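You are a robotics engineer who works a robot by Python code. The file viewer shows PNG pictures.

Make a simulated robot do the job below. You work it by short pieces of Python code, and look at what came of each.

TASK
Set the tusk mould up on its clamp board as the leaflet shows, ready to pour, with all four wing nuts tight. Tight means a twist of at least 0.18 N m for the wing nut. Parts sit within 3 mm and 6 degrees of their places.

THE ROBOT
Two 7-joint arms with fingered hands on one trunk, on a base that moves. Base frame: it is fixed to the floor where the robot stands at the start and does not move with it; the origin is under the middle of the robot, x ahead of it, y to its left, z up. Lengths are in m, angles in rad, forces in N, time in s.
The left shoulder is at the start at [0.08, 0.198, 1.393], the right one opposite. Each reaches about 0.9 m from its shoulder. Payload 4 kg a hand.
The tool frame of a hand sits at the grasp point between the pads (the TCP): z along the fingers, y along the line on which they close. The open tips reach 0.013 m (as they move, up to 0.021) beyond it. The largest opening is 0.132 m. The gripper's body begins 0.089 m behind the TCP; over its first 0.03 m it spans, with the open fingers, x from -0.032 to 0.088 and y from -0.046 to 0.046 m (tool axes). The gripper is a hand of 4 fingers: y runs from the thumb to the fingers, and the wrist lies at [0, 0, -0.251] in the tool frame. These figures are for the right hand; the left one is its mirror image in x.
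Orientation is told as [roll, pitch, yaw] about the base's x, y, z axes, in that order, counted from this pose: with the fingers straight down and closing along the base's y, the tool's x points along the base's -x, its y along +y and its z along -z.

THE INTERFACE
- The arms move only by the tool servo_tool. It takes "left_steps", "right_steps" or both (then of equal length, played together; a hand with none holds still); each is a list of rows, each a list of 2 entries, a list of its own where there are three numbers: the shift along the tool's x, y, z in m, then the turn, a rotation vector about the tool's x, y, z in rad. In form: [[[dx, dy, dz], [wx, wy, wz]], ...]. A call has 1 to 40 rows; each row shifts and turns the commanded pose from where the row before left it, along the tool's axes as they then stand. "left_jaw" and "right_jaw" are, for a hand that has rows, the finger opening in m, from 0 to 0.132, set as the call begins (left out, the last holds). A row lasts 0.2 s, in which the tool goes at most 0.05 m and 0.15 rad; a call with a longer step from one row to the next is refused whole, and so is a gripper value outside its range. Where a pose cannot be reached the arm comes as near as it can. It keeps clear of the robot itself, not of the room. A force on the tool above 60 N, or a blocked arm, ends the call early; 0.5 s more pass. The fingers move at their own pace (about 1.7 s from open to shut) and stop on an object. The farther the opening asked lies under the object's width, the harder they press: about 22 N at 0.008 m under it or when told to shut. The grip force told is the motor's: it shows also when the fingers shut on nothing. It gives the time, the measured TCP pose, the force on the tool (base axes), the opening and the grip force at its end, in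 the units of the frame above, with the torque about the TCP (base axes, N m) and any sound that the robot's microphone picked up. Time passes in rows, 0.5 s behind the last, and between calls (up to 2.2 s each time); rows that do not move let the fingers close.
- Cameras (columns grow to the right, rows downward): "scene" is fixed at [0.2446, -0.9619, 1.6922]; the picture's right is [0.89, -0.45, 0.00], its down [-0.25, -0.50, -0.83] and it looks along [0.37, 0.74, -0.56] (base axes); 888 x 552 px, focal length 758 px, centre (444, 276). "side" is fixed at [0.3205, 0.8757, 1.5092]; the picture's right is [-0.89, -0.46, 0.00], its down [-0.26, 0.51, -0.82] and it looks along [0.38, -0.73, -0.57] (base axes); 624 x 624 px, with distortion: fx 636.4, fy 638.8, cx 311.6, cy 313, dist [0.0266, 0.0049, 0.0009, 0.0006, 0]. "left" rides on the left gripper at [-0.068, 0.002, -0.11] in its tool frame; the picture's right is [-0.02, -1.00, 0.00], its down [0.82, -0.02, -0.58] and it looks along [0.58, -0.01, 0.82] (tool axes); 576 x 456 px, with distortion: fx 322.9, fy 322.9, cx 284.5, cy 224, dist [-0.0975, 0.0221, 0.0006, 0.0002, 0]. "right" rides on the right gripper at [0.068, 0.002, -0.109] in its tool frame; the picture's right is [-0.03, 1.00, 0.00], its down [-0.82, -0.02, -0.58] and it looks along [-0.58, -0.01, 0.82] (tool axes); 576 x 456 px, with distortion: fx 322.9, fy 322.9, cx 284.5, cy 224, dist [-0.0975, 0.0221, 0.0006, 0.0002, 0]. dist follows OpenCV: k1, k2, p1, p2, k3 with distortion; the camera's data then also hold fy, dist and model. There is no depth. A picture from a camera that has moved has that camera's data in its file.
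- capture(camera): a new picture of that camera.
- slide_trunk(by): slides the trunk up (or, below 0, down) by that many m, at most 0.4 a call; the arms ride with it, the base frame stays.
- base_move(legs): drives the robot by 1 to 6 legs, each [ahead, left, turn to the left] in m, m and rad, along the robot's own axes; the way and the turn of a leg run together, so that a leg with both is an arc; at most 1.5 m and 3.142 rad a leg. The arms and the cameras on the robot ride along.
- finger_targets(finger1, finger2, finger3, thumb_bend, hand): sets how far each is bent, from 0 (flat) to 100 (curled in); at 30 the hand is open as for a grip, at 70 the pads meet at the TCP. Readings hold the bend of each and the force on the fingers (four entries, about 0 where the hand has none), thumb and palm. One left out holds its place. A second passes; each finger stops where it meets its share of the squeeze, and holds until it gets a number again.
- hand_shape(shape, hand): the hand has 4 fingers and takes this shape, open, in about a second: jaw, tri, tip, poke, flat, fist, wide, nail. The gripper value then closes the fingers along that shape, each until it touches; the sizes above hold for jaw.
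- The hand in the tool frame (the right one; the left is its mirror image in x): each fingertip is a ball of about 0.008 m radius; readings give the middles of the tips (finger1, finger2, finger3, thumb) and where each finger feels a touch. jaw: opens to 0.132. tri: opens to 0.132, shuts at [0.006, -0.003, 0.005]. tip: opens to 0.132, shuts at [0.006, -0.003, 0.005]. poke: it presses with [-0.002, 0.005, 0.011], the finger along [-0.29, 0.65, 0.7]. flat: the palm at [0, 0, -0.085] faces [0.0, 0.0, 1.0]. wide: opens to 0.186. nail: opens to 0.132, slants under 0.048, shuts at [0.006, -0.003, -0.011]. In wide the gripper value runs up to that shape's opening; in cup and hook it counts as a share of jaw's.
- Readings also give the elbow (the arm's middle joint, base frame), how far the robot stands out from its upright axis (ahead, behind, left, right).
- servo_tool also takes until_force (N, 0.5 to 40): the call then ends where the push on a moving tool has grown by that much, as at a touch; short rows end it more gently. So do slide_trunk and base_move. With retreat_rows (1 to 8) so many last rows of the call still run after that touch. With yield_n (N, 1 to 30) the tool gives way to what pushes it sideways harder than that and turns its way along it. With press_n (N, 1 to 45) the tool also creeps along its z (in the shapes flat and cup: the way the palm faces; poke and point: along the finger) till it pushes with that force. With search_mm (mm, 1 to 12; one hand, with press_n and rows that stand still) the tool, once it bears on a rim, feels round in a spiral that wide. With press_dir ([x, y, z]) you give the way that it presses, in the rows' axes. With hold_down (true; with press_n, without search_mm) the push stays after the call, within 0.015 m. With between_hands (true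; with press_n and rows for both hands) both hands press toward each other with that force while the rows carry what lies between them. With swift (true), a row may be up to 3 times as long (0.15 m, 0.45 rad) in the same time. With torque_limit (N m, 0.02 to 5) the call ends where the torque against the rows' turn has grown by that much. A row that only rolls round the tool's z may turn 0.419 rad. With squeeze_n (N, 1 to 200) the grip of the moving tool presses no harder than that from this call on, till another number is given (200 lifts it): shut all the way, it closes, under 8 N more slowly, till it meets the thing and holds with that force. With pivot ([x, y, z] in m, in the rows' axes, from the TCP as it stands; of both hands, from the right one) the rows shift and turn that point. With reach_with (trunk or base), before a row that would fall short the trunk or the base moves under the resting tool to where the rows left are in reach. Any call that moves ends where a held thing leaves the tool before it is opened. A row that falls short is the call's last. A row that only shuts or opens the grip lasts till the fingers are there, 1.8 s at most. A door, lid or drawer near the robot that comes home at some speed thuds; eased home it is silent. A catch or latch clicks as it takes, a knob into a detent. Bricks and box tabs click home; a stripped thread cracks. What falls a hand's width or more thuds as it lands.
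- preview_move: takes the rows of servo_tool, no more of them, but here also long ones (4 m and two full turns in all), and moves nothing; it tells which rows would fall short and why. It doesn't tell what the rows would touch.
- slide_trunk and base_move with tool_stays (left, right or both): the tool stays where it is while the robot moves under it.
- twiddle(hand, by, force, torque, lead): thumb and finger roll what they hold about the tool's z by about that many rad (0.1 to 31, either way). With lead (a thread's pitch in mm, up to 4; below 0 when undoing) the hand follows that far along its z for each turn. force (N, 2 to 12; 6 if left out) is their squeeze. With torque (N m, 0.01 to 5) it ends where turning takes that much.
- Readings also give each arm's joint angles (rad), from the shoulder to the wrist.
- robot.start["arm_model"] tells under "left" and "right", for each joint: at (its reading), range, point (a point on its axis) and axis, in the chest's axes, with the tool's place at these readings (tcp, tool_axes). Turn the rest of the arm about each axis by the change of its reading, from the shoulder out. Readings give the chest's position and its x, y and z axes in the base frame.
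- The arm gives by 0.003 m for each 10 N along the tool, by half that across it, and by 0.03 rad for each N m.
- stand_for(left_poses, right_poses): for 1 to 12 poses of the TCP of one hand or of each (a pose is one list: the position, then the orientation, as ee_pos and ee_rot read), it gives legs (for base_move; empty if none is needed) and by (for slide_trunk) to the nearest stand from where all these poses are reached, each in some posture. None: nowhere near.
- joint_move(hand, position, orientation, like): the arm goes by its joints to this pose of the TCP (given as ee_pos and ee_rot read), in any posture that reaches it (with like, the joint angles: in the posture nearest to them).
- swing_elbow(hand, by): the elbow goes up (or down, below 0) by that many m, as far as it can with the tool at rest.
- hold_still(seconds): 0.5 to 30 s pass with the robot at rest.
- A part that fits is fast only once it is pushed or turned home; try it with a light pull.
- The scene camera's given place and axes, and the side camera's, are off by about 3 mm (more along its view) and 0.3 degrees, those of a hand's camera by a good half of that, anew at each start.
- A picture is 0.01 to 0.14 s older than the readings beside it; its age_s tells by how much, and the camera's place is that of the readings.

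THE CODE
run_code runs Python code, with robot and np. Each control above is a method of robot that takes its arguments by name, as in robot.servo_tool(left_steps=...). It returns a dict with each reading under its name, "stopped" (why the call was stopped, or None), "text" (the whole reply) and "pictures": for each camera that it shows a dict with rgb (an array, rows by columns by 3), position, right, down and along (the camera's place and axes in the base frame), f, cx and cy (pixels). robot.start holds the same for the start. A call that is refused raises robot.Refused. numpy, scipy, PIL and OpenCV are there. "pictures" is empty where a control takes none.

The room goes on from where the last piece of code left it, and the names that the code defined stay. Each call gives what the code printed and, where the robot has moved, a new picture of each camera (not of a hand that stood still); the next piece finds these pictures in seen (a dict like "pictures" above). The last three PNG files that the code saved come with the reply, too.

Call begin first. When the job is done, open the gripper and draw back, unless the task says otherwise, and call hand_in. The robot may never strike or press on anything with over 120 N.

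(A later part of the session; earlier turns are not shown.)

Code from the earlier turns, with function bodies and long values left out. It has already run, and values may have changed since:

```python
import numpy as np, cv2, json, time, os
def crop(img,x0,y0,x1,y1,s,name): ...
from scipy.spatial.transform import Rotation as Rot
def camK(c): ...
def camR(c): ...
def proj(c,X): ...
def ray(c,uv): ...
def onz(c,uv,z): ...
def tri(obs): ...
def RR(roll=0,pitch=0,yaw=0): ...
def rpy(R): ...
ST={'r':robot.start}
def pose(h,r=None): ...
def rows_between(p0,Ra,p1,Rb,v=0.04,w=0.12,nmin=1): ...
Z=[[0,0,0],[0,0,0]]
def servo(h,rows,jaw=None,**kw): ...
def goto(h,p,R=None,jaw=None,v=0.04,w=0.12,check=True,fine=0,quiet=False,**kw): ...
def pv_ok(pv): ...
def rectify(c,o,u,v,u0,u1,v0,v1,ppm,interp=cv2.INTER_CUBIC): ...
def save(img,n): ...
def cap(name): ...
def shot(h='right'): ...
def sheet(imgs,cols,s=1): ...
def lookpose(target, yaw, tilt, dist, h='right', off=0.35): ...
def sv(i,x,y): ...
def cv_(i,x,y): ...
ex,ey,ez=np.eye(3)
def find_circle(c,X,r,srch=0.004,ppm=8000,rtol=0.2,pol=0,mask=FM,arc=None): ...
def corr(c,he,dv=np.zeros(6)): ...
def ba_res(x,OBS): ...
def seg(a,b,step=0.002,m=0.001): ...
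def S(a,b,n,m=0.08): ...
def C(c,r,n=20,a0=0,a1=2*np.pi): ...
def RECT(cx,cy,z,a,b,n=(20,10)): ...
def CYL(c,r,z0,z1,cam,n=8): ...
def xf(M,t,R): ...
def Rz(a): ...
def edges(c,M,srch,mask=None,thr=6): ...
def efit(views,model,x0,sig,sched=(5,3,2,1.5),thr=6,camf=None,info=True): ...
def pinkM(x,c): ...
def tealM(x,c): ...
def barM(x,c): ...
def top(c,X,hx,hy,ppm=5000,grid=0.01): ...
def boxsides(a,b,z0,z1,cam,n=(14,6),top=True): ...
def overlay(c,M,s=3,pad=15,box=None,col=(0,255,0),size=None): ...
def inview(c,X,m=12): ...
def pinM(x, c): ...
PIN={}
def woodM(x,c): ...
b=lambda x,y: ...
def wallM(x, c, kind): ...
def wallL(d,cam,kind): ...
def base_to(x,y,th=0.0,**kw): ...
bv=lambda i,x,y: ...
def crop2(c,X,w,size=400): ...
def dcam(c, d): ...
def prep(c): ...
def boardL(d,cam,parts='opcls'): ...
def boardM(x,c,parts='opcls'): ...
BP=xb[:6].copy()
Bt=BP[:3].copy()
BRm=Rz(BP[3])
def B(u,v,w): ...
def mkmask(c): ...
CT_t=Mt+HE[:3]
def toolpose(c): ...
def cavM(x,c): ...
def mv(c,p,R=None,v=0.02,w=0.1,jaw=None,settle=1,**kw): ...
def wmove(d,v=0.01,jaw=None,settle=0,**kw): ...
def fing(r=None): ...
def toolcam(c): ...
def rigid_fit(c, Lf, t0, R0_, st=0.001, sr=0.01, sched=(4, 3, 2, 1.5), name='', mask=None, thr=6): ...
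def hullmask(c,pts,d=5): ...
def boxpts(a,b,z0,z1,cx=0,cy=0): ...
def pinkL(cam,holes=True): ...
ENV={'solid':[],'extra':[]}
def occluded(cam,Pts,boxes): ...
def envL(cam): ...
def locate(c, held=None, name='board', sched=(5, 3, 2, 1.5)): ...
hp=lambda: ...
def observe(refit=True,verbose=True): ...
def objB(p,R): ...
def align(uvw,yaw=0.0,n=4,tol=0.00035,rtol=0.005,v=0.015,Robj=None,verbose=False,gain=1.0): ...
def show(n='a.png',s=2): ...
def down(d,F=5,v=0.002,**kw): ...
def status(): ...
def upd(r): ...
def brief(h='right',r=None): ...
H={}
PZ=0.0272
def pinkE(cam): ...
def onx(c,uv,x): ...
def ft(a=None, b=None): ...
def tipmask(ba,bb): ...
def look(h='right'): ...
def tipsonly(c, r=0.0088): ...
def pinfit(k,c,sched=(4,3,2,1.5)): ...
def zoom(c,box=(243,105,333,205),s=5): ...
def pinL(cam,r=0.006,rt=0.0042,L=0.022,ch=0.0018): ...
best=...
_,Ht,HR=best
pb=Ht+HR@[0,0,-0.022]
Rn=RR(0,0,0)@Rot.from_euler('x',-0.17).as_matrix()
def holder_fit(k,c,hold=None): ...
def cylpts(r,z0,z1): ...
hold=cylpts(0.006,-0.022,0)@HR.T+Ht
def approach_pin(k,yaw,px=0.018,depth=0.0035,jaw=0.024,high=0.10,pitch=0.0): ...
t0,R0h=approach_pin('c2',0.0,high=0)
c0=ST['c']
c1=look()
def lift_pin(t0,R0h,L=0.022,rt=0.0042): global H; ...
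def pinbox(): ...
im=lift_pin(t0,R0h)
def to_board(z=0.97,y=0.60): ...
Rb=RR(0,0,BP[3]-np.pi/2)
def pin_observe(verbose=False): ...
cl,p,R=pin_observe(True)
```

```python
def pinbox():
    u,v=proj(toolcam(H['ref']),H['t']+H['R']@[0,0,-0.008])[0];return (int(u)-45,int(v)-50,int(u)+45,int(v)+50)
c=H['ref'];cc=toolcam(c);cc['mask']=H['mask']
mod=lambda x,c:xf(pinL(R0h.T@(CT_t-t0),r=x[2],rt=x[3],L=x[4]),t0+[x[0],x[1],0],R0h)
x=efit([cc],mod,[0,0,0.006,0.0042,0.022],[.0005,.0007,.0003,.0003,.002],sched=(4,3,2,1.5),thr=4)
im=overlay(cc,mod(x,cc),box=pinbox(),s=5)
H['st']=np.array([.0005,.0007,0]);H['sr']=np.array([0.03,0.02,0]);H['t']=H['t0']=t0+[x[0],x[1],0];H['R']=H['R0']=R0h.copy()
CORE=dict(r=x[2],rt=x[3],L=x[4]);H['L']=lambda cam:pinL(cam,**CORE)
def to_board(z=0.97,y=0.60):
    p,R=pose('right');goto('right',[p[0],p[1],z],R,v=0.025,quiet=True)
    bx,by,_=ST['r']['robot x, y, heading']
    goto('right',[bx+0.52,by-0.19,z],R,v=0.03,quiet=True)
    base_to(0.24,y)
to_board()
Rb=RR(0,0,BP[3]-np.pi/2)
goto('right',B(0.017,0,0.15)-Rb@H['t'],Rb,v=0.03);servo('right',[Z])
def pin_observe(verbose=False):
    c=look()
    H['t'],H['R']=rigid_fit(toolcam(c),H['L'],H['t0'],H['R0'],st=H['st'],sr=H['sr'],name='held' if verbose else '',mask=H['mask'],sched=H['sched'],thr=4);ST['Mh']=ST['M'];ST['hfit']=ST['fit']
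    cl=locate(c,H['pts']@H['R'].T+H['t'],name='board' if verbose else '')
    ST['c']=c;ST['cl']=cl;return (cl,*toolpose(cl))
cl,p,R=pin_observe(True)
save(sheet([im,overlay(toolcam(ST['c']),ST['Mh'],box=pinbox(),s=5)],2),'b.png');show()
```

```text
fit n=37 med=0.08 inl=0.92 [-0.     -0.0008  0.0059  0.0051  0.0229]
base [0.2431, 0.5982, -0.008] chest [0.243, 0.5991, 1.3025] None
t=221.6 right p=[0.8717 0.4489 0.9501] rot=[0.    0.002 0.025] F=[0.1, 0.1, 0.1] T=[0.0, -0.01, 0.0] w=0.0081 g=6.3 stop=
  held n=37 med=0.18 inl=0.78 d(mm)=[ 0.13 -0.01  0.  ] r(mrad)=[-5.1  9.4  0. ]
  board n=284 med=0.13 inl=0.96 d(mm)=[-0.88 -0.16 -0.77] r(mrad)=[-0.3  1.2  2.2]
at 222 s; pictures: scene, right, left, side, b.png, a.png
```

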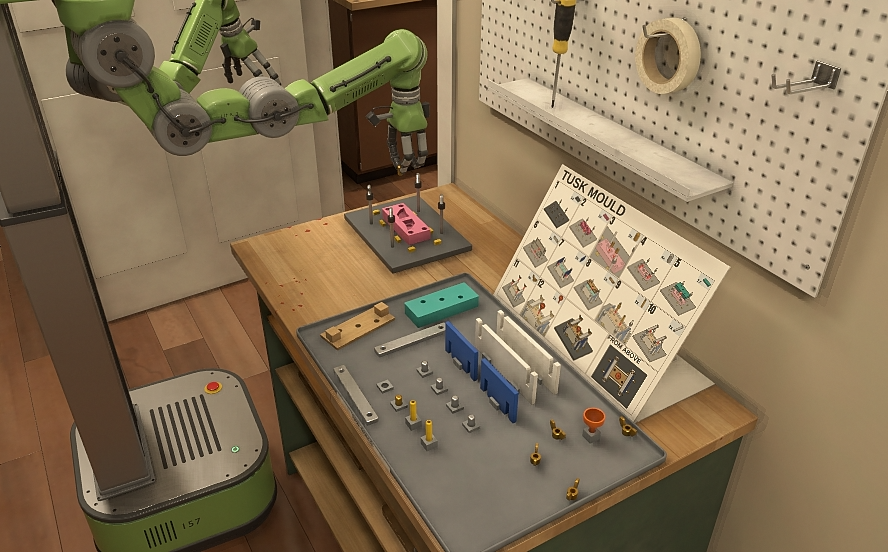

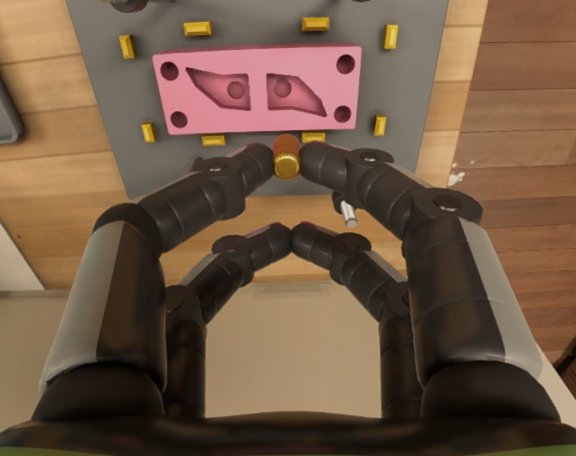

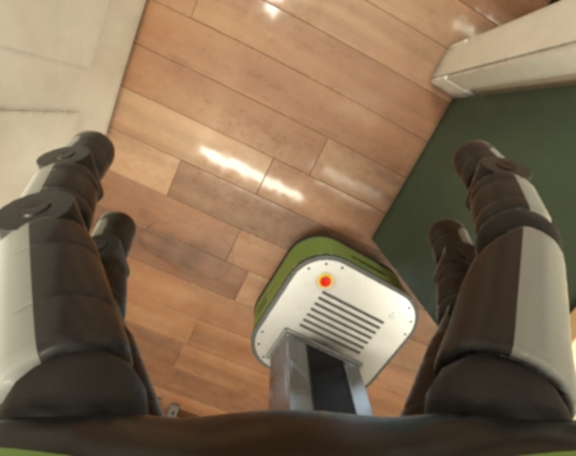

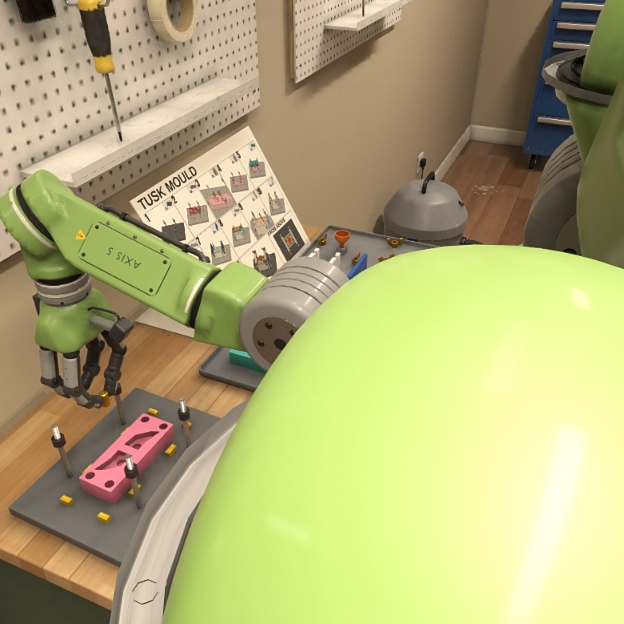

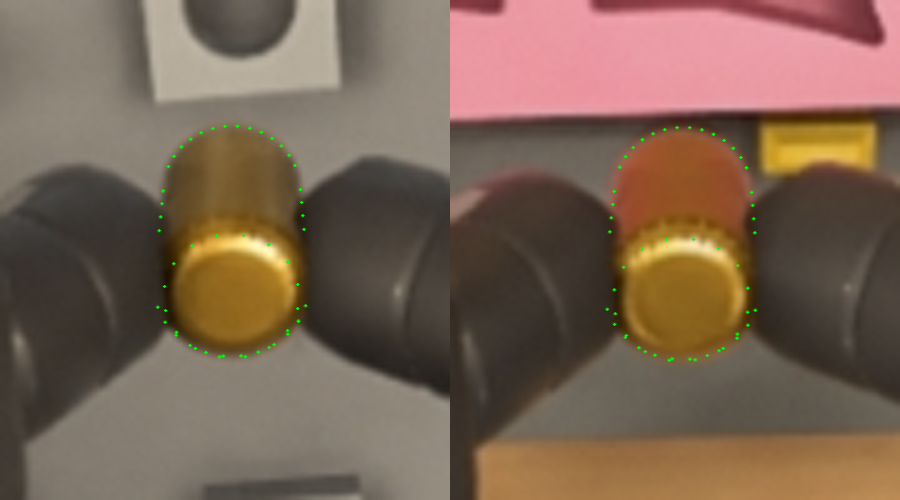

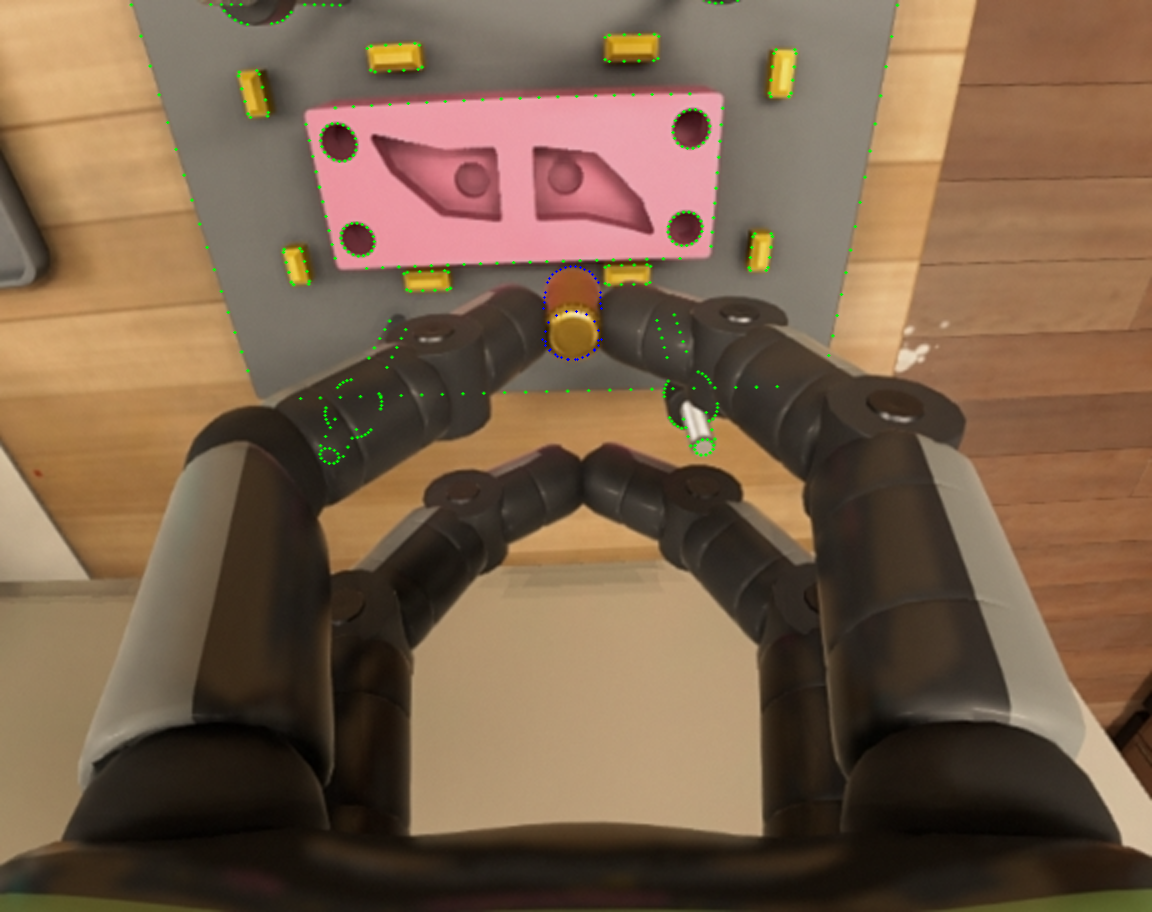

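```python
def pin_state():
    cl,p,R=pin_observe();bot=BRm.T@(p+R@(H['t']+H['R']@[0,0,-H['len']])-Bt);ax=BRm.T@R@H['R'][:,2]
    return p,R,bot,ax
def pin_align(uvw,n=4,tol=0.00025,v=0.012,level=True):
    for i in range(n+1):
        p,R,bot,ax=pin_state();e=bot-uvw
        print('  foot err mm',np.round(e*1e3,2),'axis',np.round(ax[:2]*1e3,0),'n',ST['fit']['n'],'inl %.2f'%ST['fit']['inl'],'held %.2f'%ST['hfit']['inl'],np.round((H['t']-H['t0'])*1e3,2),'F',ST['r']['right_ft_force'])
        if (np.linalg.norm(e[:2])<tol and abs(e[2])<0.001) or i==n: break
        Rd=R
        if level and i==0 and np.linalg.norm(ax[:2])>0.015: Rd=Rot.from_rotvec(BRm@np.cross(ax,ez)).as_matrix()@R
        g=1.0 if np.linalg.norm(e)>0.002 else 0.8
        r=mv((p,R),B(*(bot-g*e))-Rd@(H['t']+H['R']@[0,0,-H['len']]),Rd,v=v)
        if r['stopped']: print('STOP',r['stopped']);break
def pin_status():
    p,R,bot,ax=pin_state();print('  foot',np.round(bot*1e3,2),'axis',np.round(ax[:2]*1e3,0),'F',ST['r']['right_ft_force'],'held %.2f'%ST['hfit']['inl']);return bot
H['len']=0.022
pin_align(np.array([0.017,0,0.045]),n=1,v=0.02)
pin_align(np.array([0.017,0,PZ-0.010+0.004]),n=5,v=0.01)
down(0.008,F=2,v=0.001);pin_status();fing()
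show()
```

```text
foot err mm [ 2.53 -0.07 83.93] axis [-15.  -4.] n 285 inl 0.96 held 0.82 [ 0.15 -0.08  0.  ] F [-0.1, -0.7, -0.4]
  foot err mm [-0.49  1.05 -0.47] axis [24.  3.] n 204 inl 0.85 held 0.79 [0.07 0.03 0.  ] F [-0.5, -1.0, 0.3]
  foot err mm [-0.5   1.07 23.33] axis [24.  3.] n 205 inl 0.85 held 0.79 [0.07 0.02 0.  ] F [-0.5, -1.0, 0.3]
  foot err mm [-0.32  0.01  0.18] axis [-12.  -5.] n 184 inl 0.79 held 0.65 [0.05 0.1  0.  ] F [0.3, 0.4, 0.1]
  foot err mm [-0.17 -0.22  0.29] axis [-3. -5.] n 185 inl 0.84 held 0.68 [0.01 0.22 0.  ] F [-1.1, 0.3, -0.5]
  foot err mm [-0.14 -0.17  0.31] axis [-5. -4.] n 184 inl 0.84 held 0.68 [0.02 0.2  0.  ] F [0.0, 0.3, 0.3]
t=227.0 right p=[0.8721 0.4454 0.8377] rot=[0.007 0.003 0.027] F=[-0.3, 0.2, 0.5] T=[0.01, 0.03, 0.02] w=0.0081 g=6.8 stop=stopped in row 5 (right hand): the force on the tool changed by as much as 
  foot [17.16 -0.08 18.38] axis [  6. -11.] F [-0.3, 0.2, 0.5] held 0.55
   fingers [6.1, 0.1, 0.0, 0.0, 6.3, 0.1] [[17.9, 11.3, 5.2], [-18.6, 6.9, 3.0], [-18.1, -4.6, 3.6], [17.7, -12.1, 5.4]]
at 227 s; pictures: scene, right, side, a.png
```

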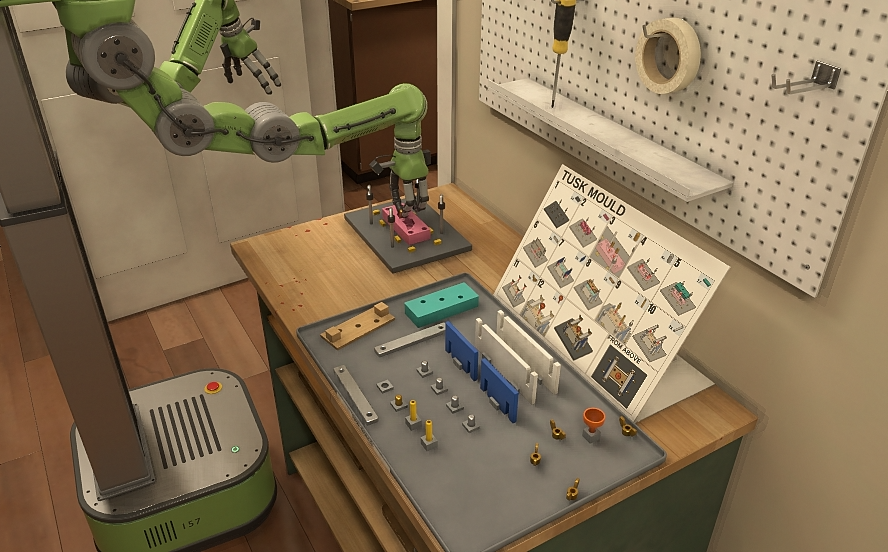

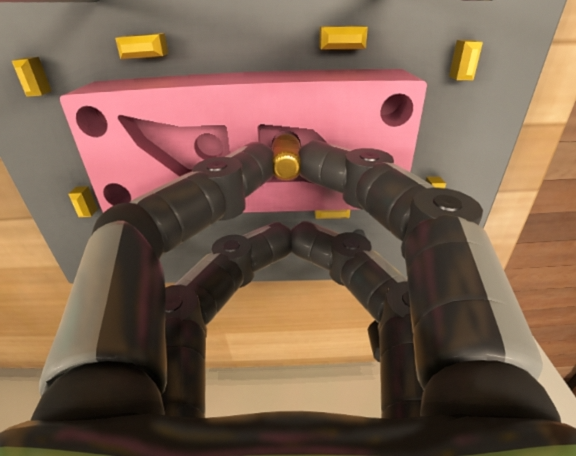

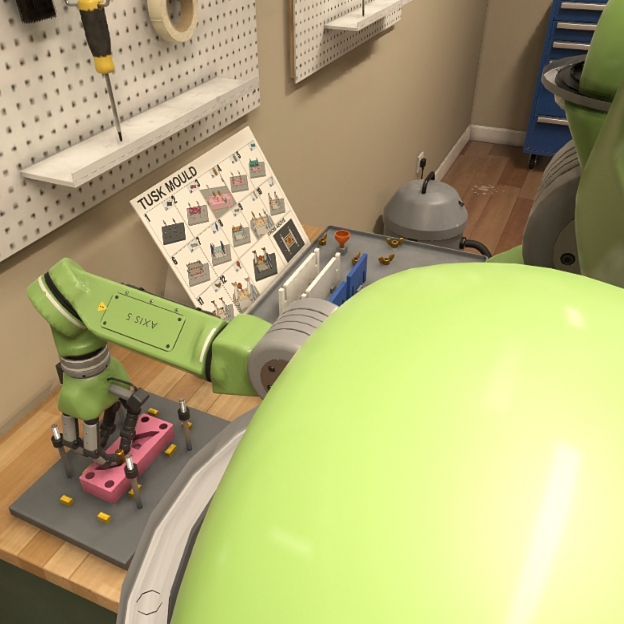

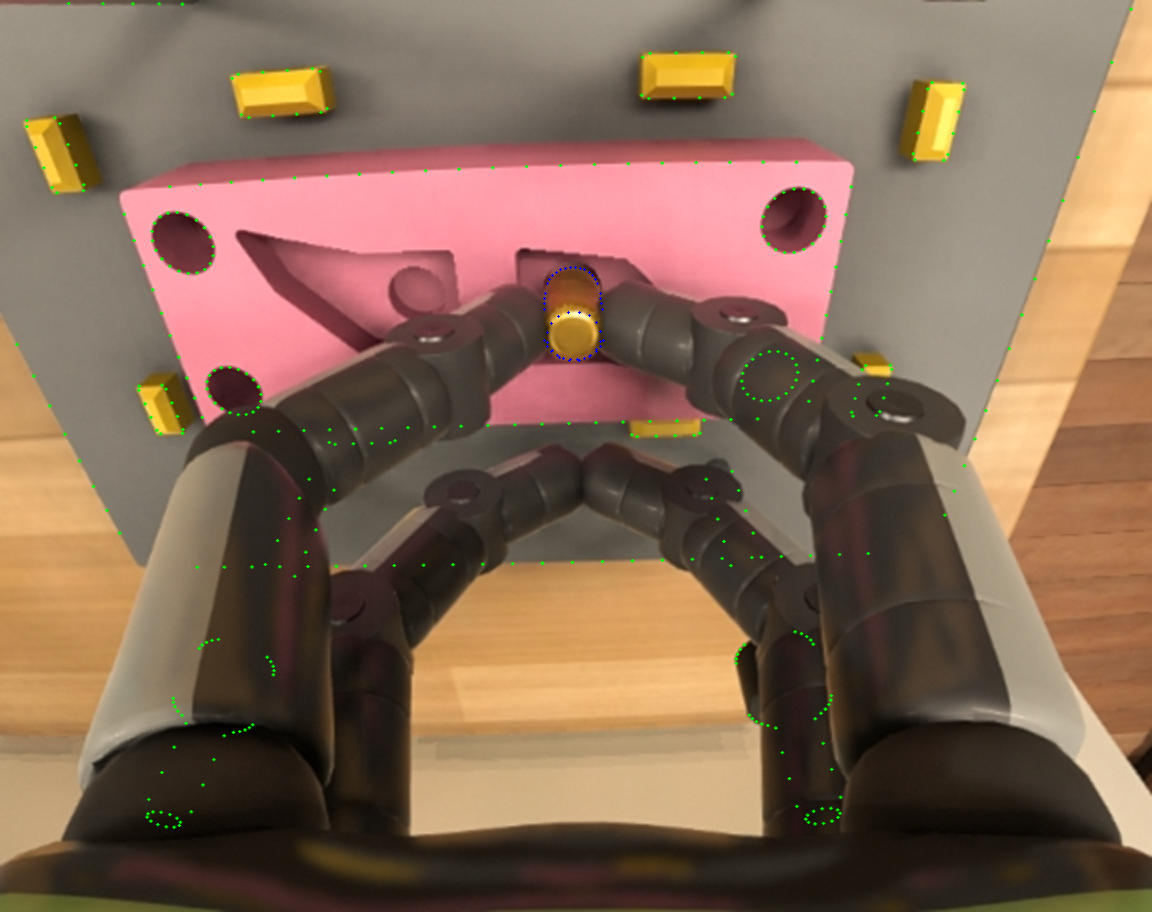

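```python
servo('right',[Z]*3,press_n=1.5);brief();pin_status();fing();print(ST['r'].get('right_touch'))
servo('right',[Z,Z],0.018);brief();c1=look()
wmove([0,0,0.02],v=0.005,settle=1);c2=look()
cl=locate(c2)
def seated_pin(cl,uv,top,rt=0.0042,r=0.006,z0=None,box=45):
    camB=BRm.T@(cl['position']-Bt)
    def mod(x,c):
        cam=camB-[x[0],x[1],x[2]];an=np.arctan2(cam[1],cam[0])
        M=np.vstack([C((0,0,0),rt,16),C((0,0,-0.0018),r,12,an+np.pi*0.55,an+np.pi*1.45),CYL(np.zeros(2),r,-0.009,-0.002,cam,4)])
        return xf(xf(M,x[:3],np.eye(3)),Bt,BRm)
    cc=dict(cl);cc['mask']=tipsonly(cl)
    x=efit([cc],mod,[*uv,top],[.0003,.0001,.004],sched=(6,4,2,1.5),thr=4,info=False);print('  seated pin',np.round(x*1e3,2),'inl %.2f'%ST['fit']['inl'])
    return overlay(cl,mod(x,cl),size=450,pad=25)
save(sheet([zoom(c1),seated_pin(cl,(0.017,0),0.035)],2),'a.png')
```

```text
t=227.7 right p=[0.8721 0.4455 0.8376] rot=[0.004 0.004 0.028] F=[0.08, -0.37, 1.04] T=[-0.03, 0.0, 0.0] w=0.0081 g=7.2 stop=
  foot [17.14 -0.05 18.27] axis [  7. -15.] F [0.1, -0.4, 1.6] held 0.63
   fingers [6.1, 0.0, 0.0, 0.0, 8.1, 0.1] [[17.9, 11.3, 5.2], [-18.6, 6.9, 3.0], [-18.1, -4.6, 3.6], [17.7, -12.1, 5.4]]
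[[0.0189, 0.0046, 0.0052], None, None, [0.0183, -0.0081, 0.0073]]
t=228.9 right p=[0.8719 0.4456 0.8372] rot=[0.007 0.002 0.025] F=[-0.07, 0.44, 1.46] T=[-0.06, 0.03, -0.01] w=0.0193 g=0.0 stop=
  board n=206 med=0.21 inl=0.83 d(mm)=[-0.03  0.22 -0.41] r(mrad)=[ 0.1 -0.3 -0.2]
  seated pin [16.98 -0.14 31.45] inl 0.71
at 230 s; pictures: scene, right, side, a.png
```

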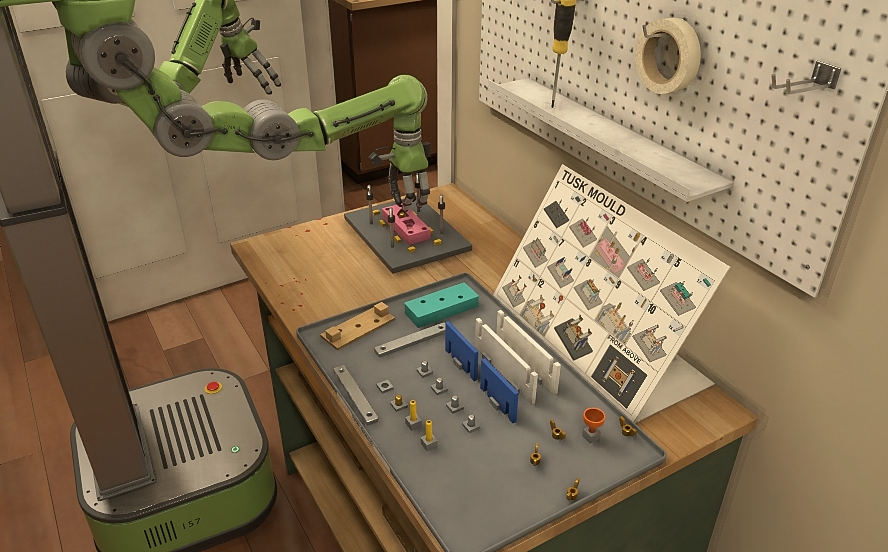

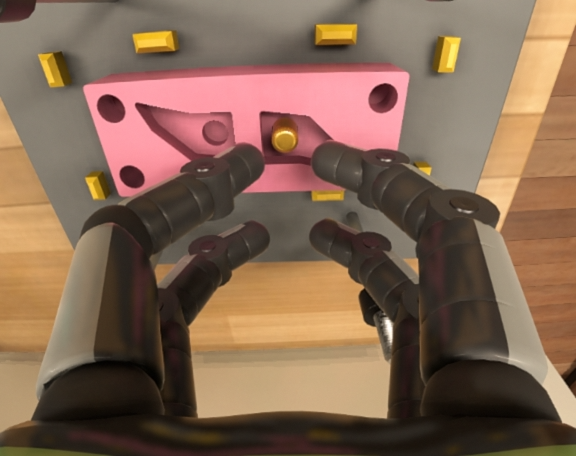

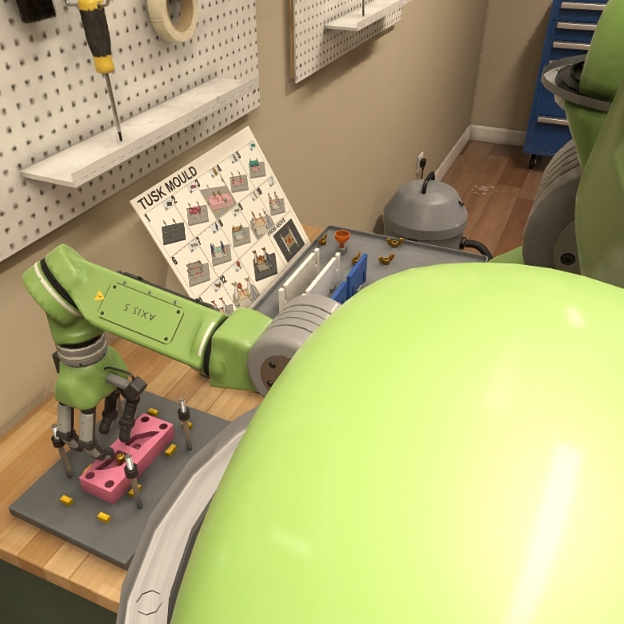

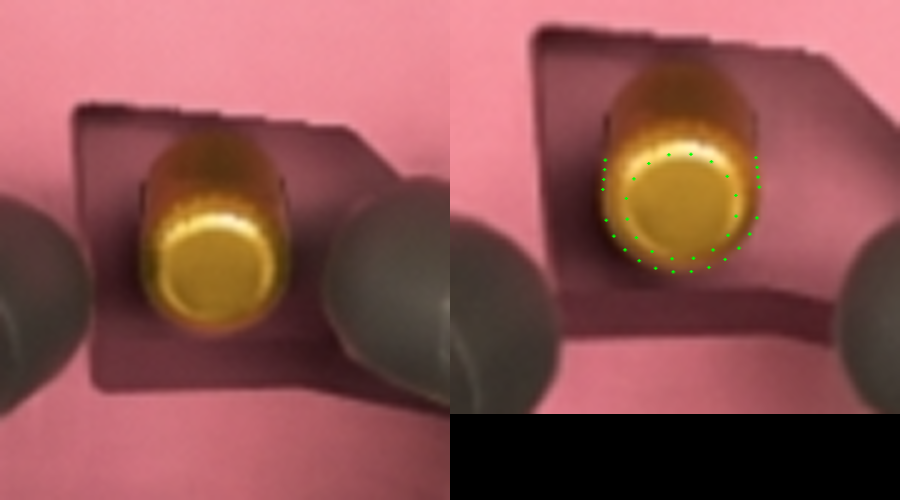

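```python
def tamp(u,v,wtop,F=5,px=0.018):
    global H
    H={}
    servo('right',[Z,Z],0.0,squeeze_n=7);c=look();cl=locate(c,name='');p,R=toolpose(cl)
    T=np.array(ST['r']['right_fingertips']);m=(T[0]+T[3])/2 if px>0 else (T[1]+T[2])/2
    mv((p,R),B(u,v,wtop+0.008+0.004)-R@m,R,v=0.006)
    down(0.012,F=2,v=0.0015);servo('right',[Z]*4,press_n=F);brief()
    cl=locate(look(),name='');p,R=toolpose(cl);T=np.array(ST['r']['right_fingertips']);m=(T[0]+T[3])/2 if px>0 else (T[1]+T[2])/2
    print('  tips at',np.round(BRm.T@(p+R@m-Bt)*1e3,1))
    wmove([0,0,0.015],v=0.005)
def leave_board(y,yaw=0.0,x=0.19,z=0.97):
    p,R=pose('right');goto('right',[p[0],p[1],z],R,v=0.02,quiet=True)
    goto('right',[0.74,0.41,z],RR(0,0,yaw),v=0.03,quiet=True)
    base_to(x,y)
tamp(0.017,0,0.0315)
leave_board(0.08,yaw=1.6)
t0,R0h=approach_pin('c1',1.6);c0=ST['c']
servo('right',[Z],0.004,squeeze_n=7);servo('right',[Z,Z]);brief();fing();c1=look()
def lift_pin(t0,R0h,dims,L):
    global H
    wmove([0,0,0.012],v=0.003);wmove([0,0,0.05],v=0.015,settle=1);c=look();brief();fing()
    H={'t':t0,'R':R0h,'L':lambda cam:pinL(cam,**dims),'pts':cylpts(dims['r']+0.0003,-L,0),'mask':tipsonly(c,0.0075),'len':L,
       'st':np.array([.0005,.0007,0]),'sr':np.array([0.03,0.02,0]),'sched':(3,2,1.5)}
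    H['t'],H['R']=rigid_fit(toolcam(c),H['L'],t0,R0h,st=H['st'],sr=H['sr'],name='held',mask=H['mask'],sched=(4,3,2,1.5),thr=4)
    print('  top',H['t']*1e3,'axis',H['R'][:,2],'bottom',(H['t']+H['R']@[0,0,-L])*1e3)
    H['t0'],H['R0']=H['t'].copy(),H['R'].copy();H['ref']=c
    return overlay(toolcam(c),ST['M'],box=pinbox(),s=5)
im=lift_pin(t0,R0h,CORE,0.022)
save(sheet([zoom(c0),zoom(c1),im],3),'a.png')
```

```text
t=233.8 right p=[0.871  0.4431 0.8453] rot=[0.007 0.002 0.025] F=[0.5, 0.1, -0.4] T=[0.02, -0.06, 0.0] w=0.0002 g=7.0 stop=stopped in row 3 (right hand): the force on the tool changed by as much as 
t=234.9 right p=[0.8724 0.4445 0.8438] rot=[0.007 0.    0.025] F=[-0.38, 0.5, 4.08] T=[0.04, 0.11, -0.02] w=0.0002 g=7.0 stop=
  tips at [16.6 -0.7 42.4]
base [0.1845, 0.084, -0.007] chest [0.1894, 0.0833, 1.2903] None
  pin [ 0.6065 -0.0855  0.8046] in tool [18.15  1.36 48.  ] n 63 inl 0.76
  pin [ 0.6059 -0.086   0.8042] in tool [18.12  0.1  15.48] n 64 inl 0.66
  pin [ 0.6059 -0.0857  0.8052] in tool [18.17  0.49  2.61] n 62 inl 0.69
  pin [ 0.6062 -0.0859  0.8048] in tool [17.58 -0.5   1.83] n 62 inl 0.66
t=250.2 right p=[ 0.6047 -0.0678  0.8061] rot=[-0.003 -0.004  1.603] F=[-0.6, 1.3, -0.3] T=[0.01, 0.01, -0.02] w=0.0239 g=0.1 stop=
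t=252.1 right p=[ 0.6046 -0.0678  0.806 ] rot=[-0.003 -0.004  1.603] F=[-0.1, 0.19, 0.34] T=[0.02, -0.01, -0.01] w=0.0071 g=7.0 stop=
   fingers [6.3, 0.0, 0.0, 0.0, 6.2, 0.0] [[17.7, 12.5, 4.4], [-18.5, 7.9, 3.3], [-18.4, -4.9, 1.5], [18.0, -11.1, 5.3]]
t=254.6 right p=[ 0.6057 -0.0689  0.8681] rot=[-0.003 -0.004  1.603] F=[0.1, 0.2, 0.5] T=[0.01, -0.01, -0.01] w=0.0071 g=6.7 stop=
   fingers [6.3, 0.1, 0.0, 0.1, 6.1, 0.0] [[17.7, 12.5, 4.4], [-18.5, 7.9, 3.3], [-18.4, -4.9, 1.5], [18.0, -11.1, 5.3]]
  held n=41 med=0.29 inl=0.66 d(mm)=[-0.13  0.27  0.  ] r(mrad)=[-20.3 -41.1   0. ]
  top [17.4554 -0.225   1.831 ] axis [ 0.0379 -0.0234 -0.999 ] bottom [16.6225  0.2896 23.8092]
at 255 s; pictures: scene, right, left, side, a.png
```

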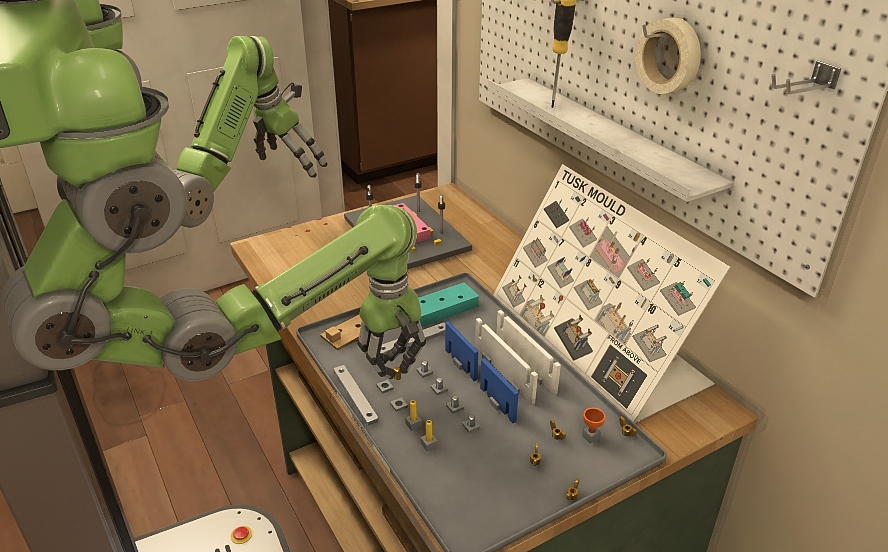

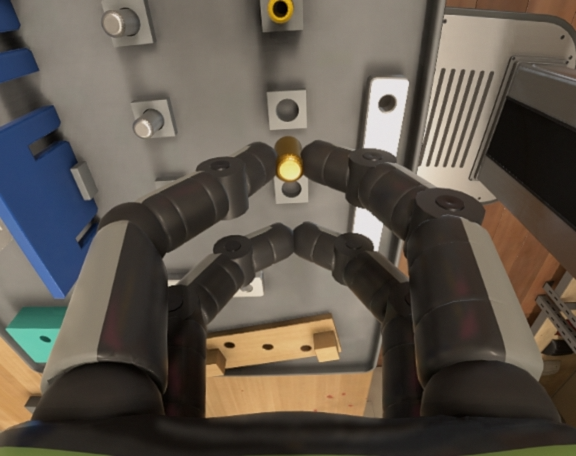

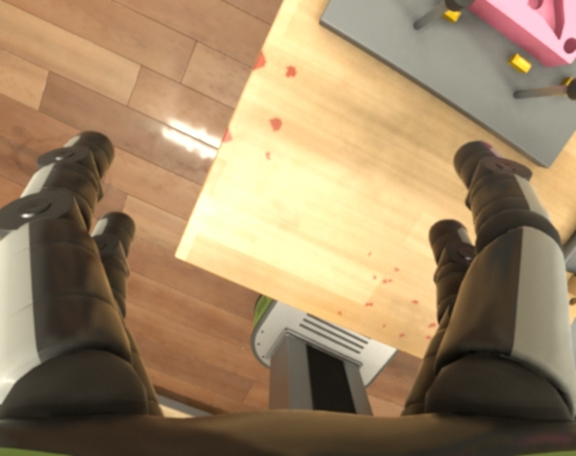

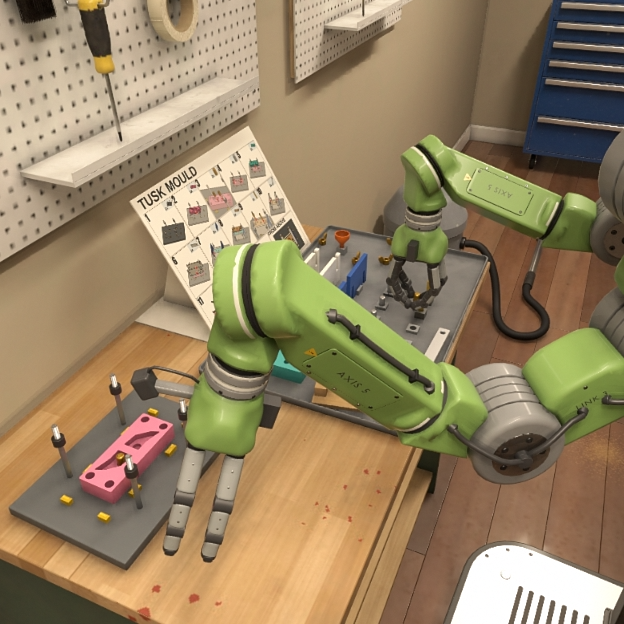

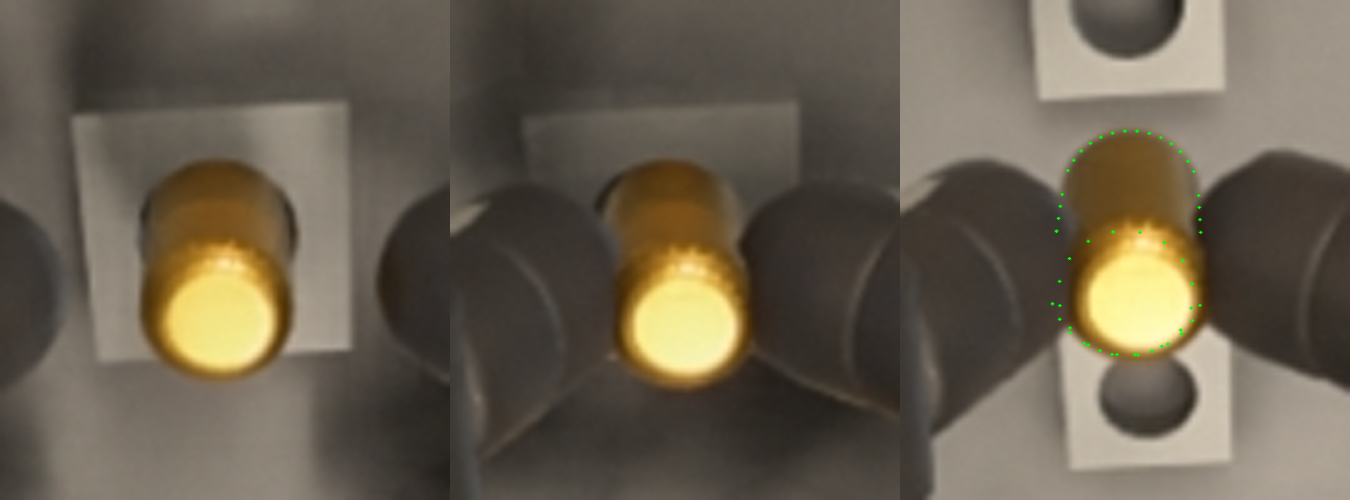

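```python
CORE=dict(r=0.0059,rt=0.0043,L=0.0226)
def refit_pin(t0,R0h,dims):
    c=H['ref'];H['L']=lambda cam:pinL(cam,**dims)
    H['t'],H['R']=rigid_fit(toolcam(c),H['L'],t0,R0h,st=H['st'],sr=H['sr'],name='held',mask=H['mask'],sched=(4,3,2,1.5),thr=4)
    print('  top',H['t']*1e3,'axis',H['R'][:,2],'bottom',(H['t']+H['R']@[0,0,-H['len']])*1e3)
    H['t0'],H['R0']=H['t'].copy(),H['R'].copy()
    return overlay(toolcam(c),ST['M'],box=pinbox(),s=5)
im=refit_pin(t0+[0,0.001,0],R0h,CORE)
def carry(Rb,target,z=0.97,y=0.60):
    p,R=pose('right');goto('right',[p[0],p[1],z],R,v=0.025,quiet=True)
    bx,by,_=ST['r']['robot x, y, heading']
    goto('right',[bx+0.52,by-0.19,z],Rb,v=0.03,w=0.1,quiet=True)
    base_to(0.24,y)
    goto('right',target,Rb,v=0.03,quiet=True);servo('right',[Z])
ENV['solid'].append(((0.011,-0.006,0),(0.023,0.006,0.033)))
carry(Rb,B(-0.017,0,0.15)-Rb@H['t'])
pin_align(np.array([-0.017,0,0.045]),n=1,v=0.02)
pin_align(np.array([-0.017,0,PZ-0.010+0.004]),n=5,v=0.01)
down(0.008,F=2,v=0.001);servo('right',[Z]*3,press_n=1.5);pin_status();fing()
save(sheet([im,overlay(toolcam(ST['c']),ST['Mh'],box=pinbox(),s=5)],2),'b.png')
```

```text
held n=42 med=0.27 inl=0.60 d(mm)=[-0.06  0.18  0.  ] r(mrad)=[ 25.8 -40.1   0. ]
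  top [17.5186  0.6881  1.831 ] axis [ 0.0368  0.0227 -0.9991] bottom [16.708   0.1892 23.8104]
Traceback (most recent call last):
  File "code42", line 17, in <module>
    carry(Rb,B(-0.017,0,0.15)-Rb@H['t'])
    ~~~~~^^^^^^^^^^^^^^^^^^^^^^^^^^^^^^^
  File "code42", line 11, in carry
    p,R=pose('right');goto('right',[p[0],p[1],z],R,v=0.025,quiet=True)
                      ~~~~^^^^^^^^^^^^^^^^^^^^^^^^^^^^^^^^^^^^^^^^^^^^
  File "code5", line 13, in goto
    if not pv_ok(pv): raise RuntimeError('preview: '+pv['text'])
                      ^^^^^^^^^^^^^^^^^^^^^^^^^^^^^^^^^^^^^^^^^^
RuntimeError: preview: right hand would fall short: row 5 (row 5: joint 3, 6 at its end (1 is at the shoulder); short by 0.014 m and 0.0 rad; the last pose is in reach with the trunk moved by 0.05 m; with reach_with the robot looks for a place from which the rows are in reach)
right fingertips at the last pose, as now bent (base frame): [[0.594, -0.086, 0.965], [0.597, -0.05, 0.967], [0.61, -0.05, 0.968], [0.617, -0.086, 0.965]]
at 255 s; pictures: scene, side
```

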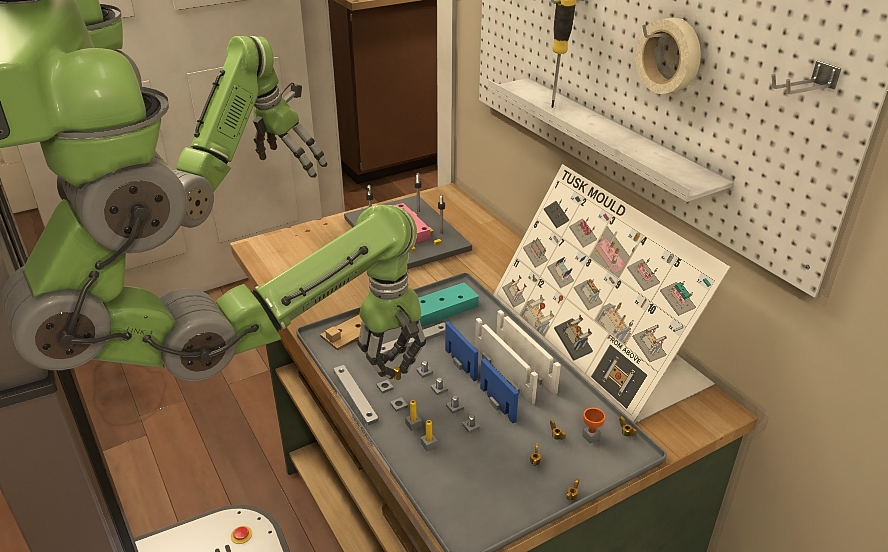

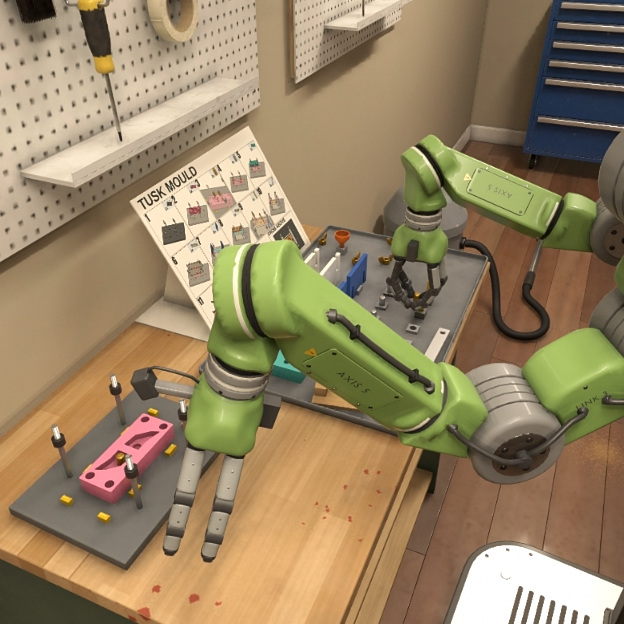

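```python
def fit_held_pin(t0,R0h,dims,freeL=True):
    c=H['ref'];cc=toolcam(c);cc['mask']=H['mask'];cam=R0h.T@(CT_t-t0)
    mod=lambda x,c:xf(pinL(cam,r=x[2],rt=x[3],L=x[4]),t0+[x[0],x[1],0],Rot.from_rotvec([x[5],0,0]).as_matrix()@R0h)
    x=efit([cc],mod,[0,0,dims['r'],dims['rt'],dims['L'],0],[.0005,.0007,.0001,.0001,.002 if freeL else 0,0.03],sched=(3,2,1.5),thr=4)
    H['t']=H['t0']=t0+[x[0],x[1],0];H['R']=H['R0']=Rot.from_rotvec([x[5],0,0]).as_matrix()@R0h
    d=dict(r=x[2],rt=x[3],L=x[4]);H['L']=lambda cam:pinL(cam,**d)
    print('  top',H['t']*1e3,'axis',H['R'][:,2],'bottom',(H['t']+H['R']@[0,0,-H['len']])*1e3)
    return overlay(cc,mod(x,cc),box=pinbox(),s=5)
im=fit_held_pin(t0+[0,0.001,0],R0h,CORE)
def carry(Rb,target,z=0.97,y=0.60):
    p,R=pose('right');goto('right',[p[0],p[1],max(p[2],0.925)],R,v=0.025,quiet=True)
    bx,by,_=ST['r']['robot x, y, heading']
    goto('right',[bx+0.53,by-0.19,z],R,v=0.03,w=0.1,quiet=True)
    goto('right',[bx+0.53,by-0.19,z],Rb,v=0.03,w=0.1,quiet=True)
    base_to(0.24,y)
    goto('right',target,Rb,v=0.03,quiet=True);servo('right',[Z])
carry(Rb,B(-0.017,0,0.15)-Rb@H['t'])
pin_align(np.array([-0.017,0,0.045]),n=1,v=0.02)
pin_align(np.array([-0.017,0,PZ-0.010+0.004]),n=5,v=0.01)
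down(0.008,F=2,v=0.001);servo('right',[Z]*3,press_n=1.5);pin_status();fing()
save(sheet([im,overlay(toolcam(ST['c']),ST['Mh'],box=pinbox(),s=5)],2),'b.png')
```

```text
fit n=44 med=0.27 inl=0.68 [-0.0001  0.0002  0.0057  0.0044  0.0213  0.0273]
  top [17.4745  0.6941  1.831 ] axis [-0.0032  0.0242 -0.9997] bottom [17.5454  0.1612 23.8244]
base [0.2426, 0.5978, -0.002] chest [0.2449, 0.5976, 1.2967] None
  foot err mm [ 1.33  0.17 82.95] axis [ 16. -18.] n 269 inl 0.99 held 0.68 [-0.15 -0.28  0.  ] F [0.2, -0.7, 0.3]
  foot err mm [-0.44  0.35  0.5 ] axis [-27.  -4.] n 201 inl 0.91 held 0.68 [-0.22 -0.26  0.  ] F [0.2, 0.8, -0.8]
  foot err mm [-0.41  0.37 24.3 ] axis [-27.  -4.] n 201 inl 0.91 held 0.75 [-0.2  -0.24  0.  ] F [0.2, 0.8, -0.8]
  foot err mm [ 0.8  -0.79 -0.6 ] axis [-2. 18.] n 185 inl 0.79 held 0.65 [-0.21 -0.35  0.  ] F [0.4, 0.4, 0.2]
  foot err mm [-0.42 -0.42 -0.05] axis [19. 23.] n 188 inl 0.79 held 0.63 [-0.19 -0.38  0.  ] F [0.5, 0.3, -0.3]
  foot err mm [-0.73 -0.1   0.41] axis [23. 22.] n 188 inl 0.82 held 0.69 [-0.21 -0.36  0.  ] F [0.1, 0.4, -0.3]
  foot err mm [-0.69  0.03  0.3 ] axis [21. 20.] n 187 inl 0.83 held 0.69 [-0.21 -0.37  0.  ] F [0.1, -0.7, 0.1]
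  foot err mm [ 0.88 -0.11  0.4 ] axis [-6. 15.] n 186 inl 0.82 held 0.67 [-0.2  -0.37  0.  ] F [0.8, 0.4, 0.0]
t=272.2 right p=[0.8725 0.4116 0.8397] rot=[-0.009 -0.021  0.031] F=[0.7, 0.3, -0.3] T=[-0.01, 0.01, -0.03] w=0.0072 g=7.1 stop=stopped in row 6 (right hand): the force on the tool changed by as much as 
  foot [-15.93   0.49  18.33] axis [-2. -0.] F [-1.0, 0.9, 0.9] held 0.64
   fingers [7.7, 0.1, 0.0, 0.1, 5.9, 0.0] [[17.7, 12.5, 4.4], [-18.5, 7.9, 3.3], [-18.4, -4.9, 1.5], [18.0, -11.1, 5.3]]
at 273 s; pictures: scene, right, left, side, b.png
```

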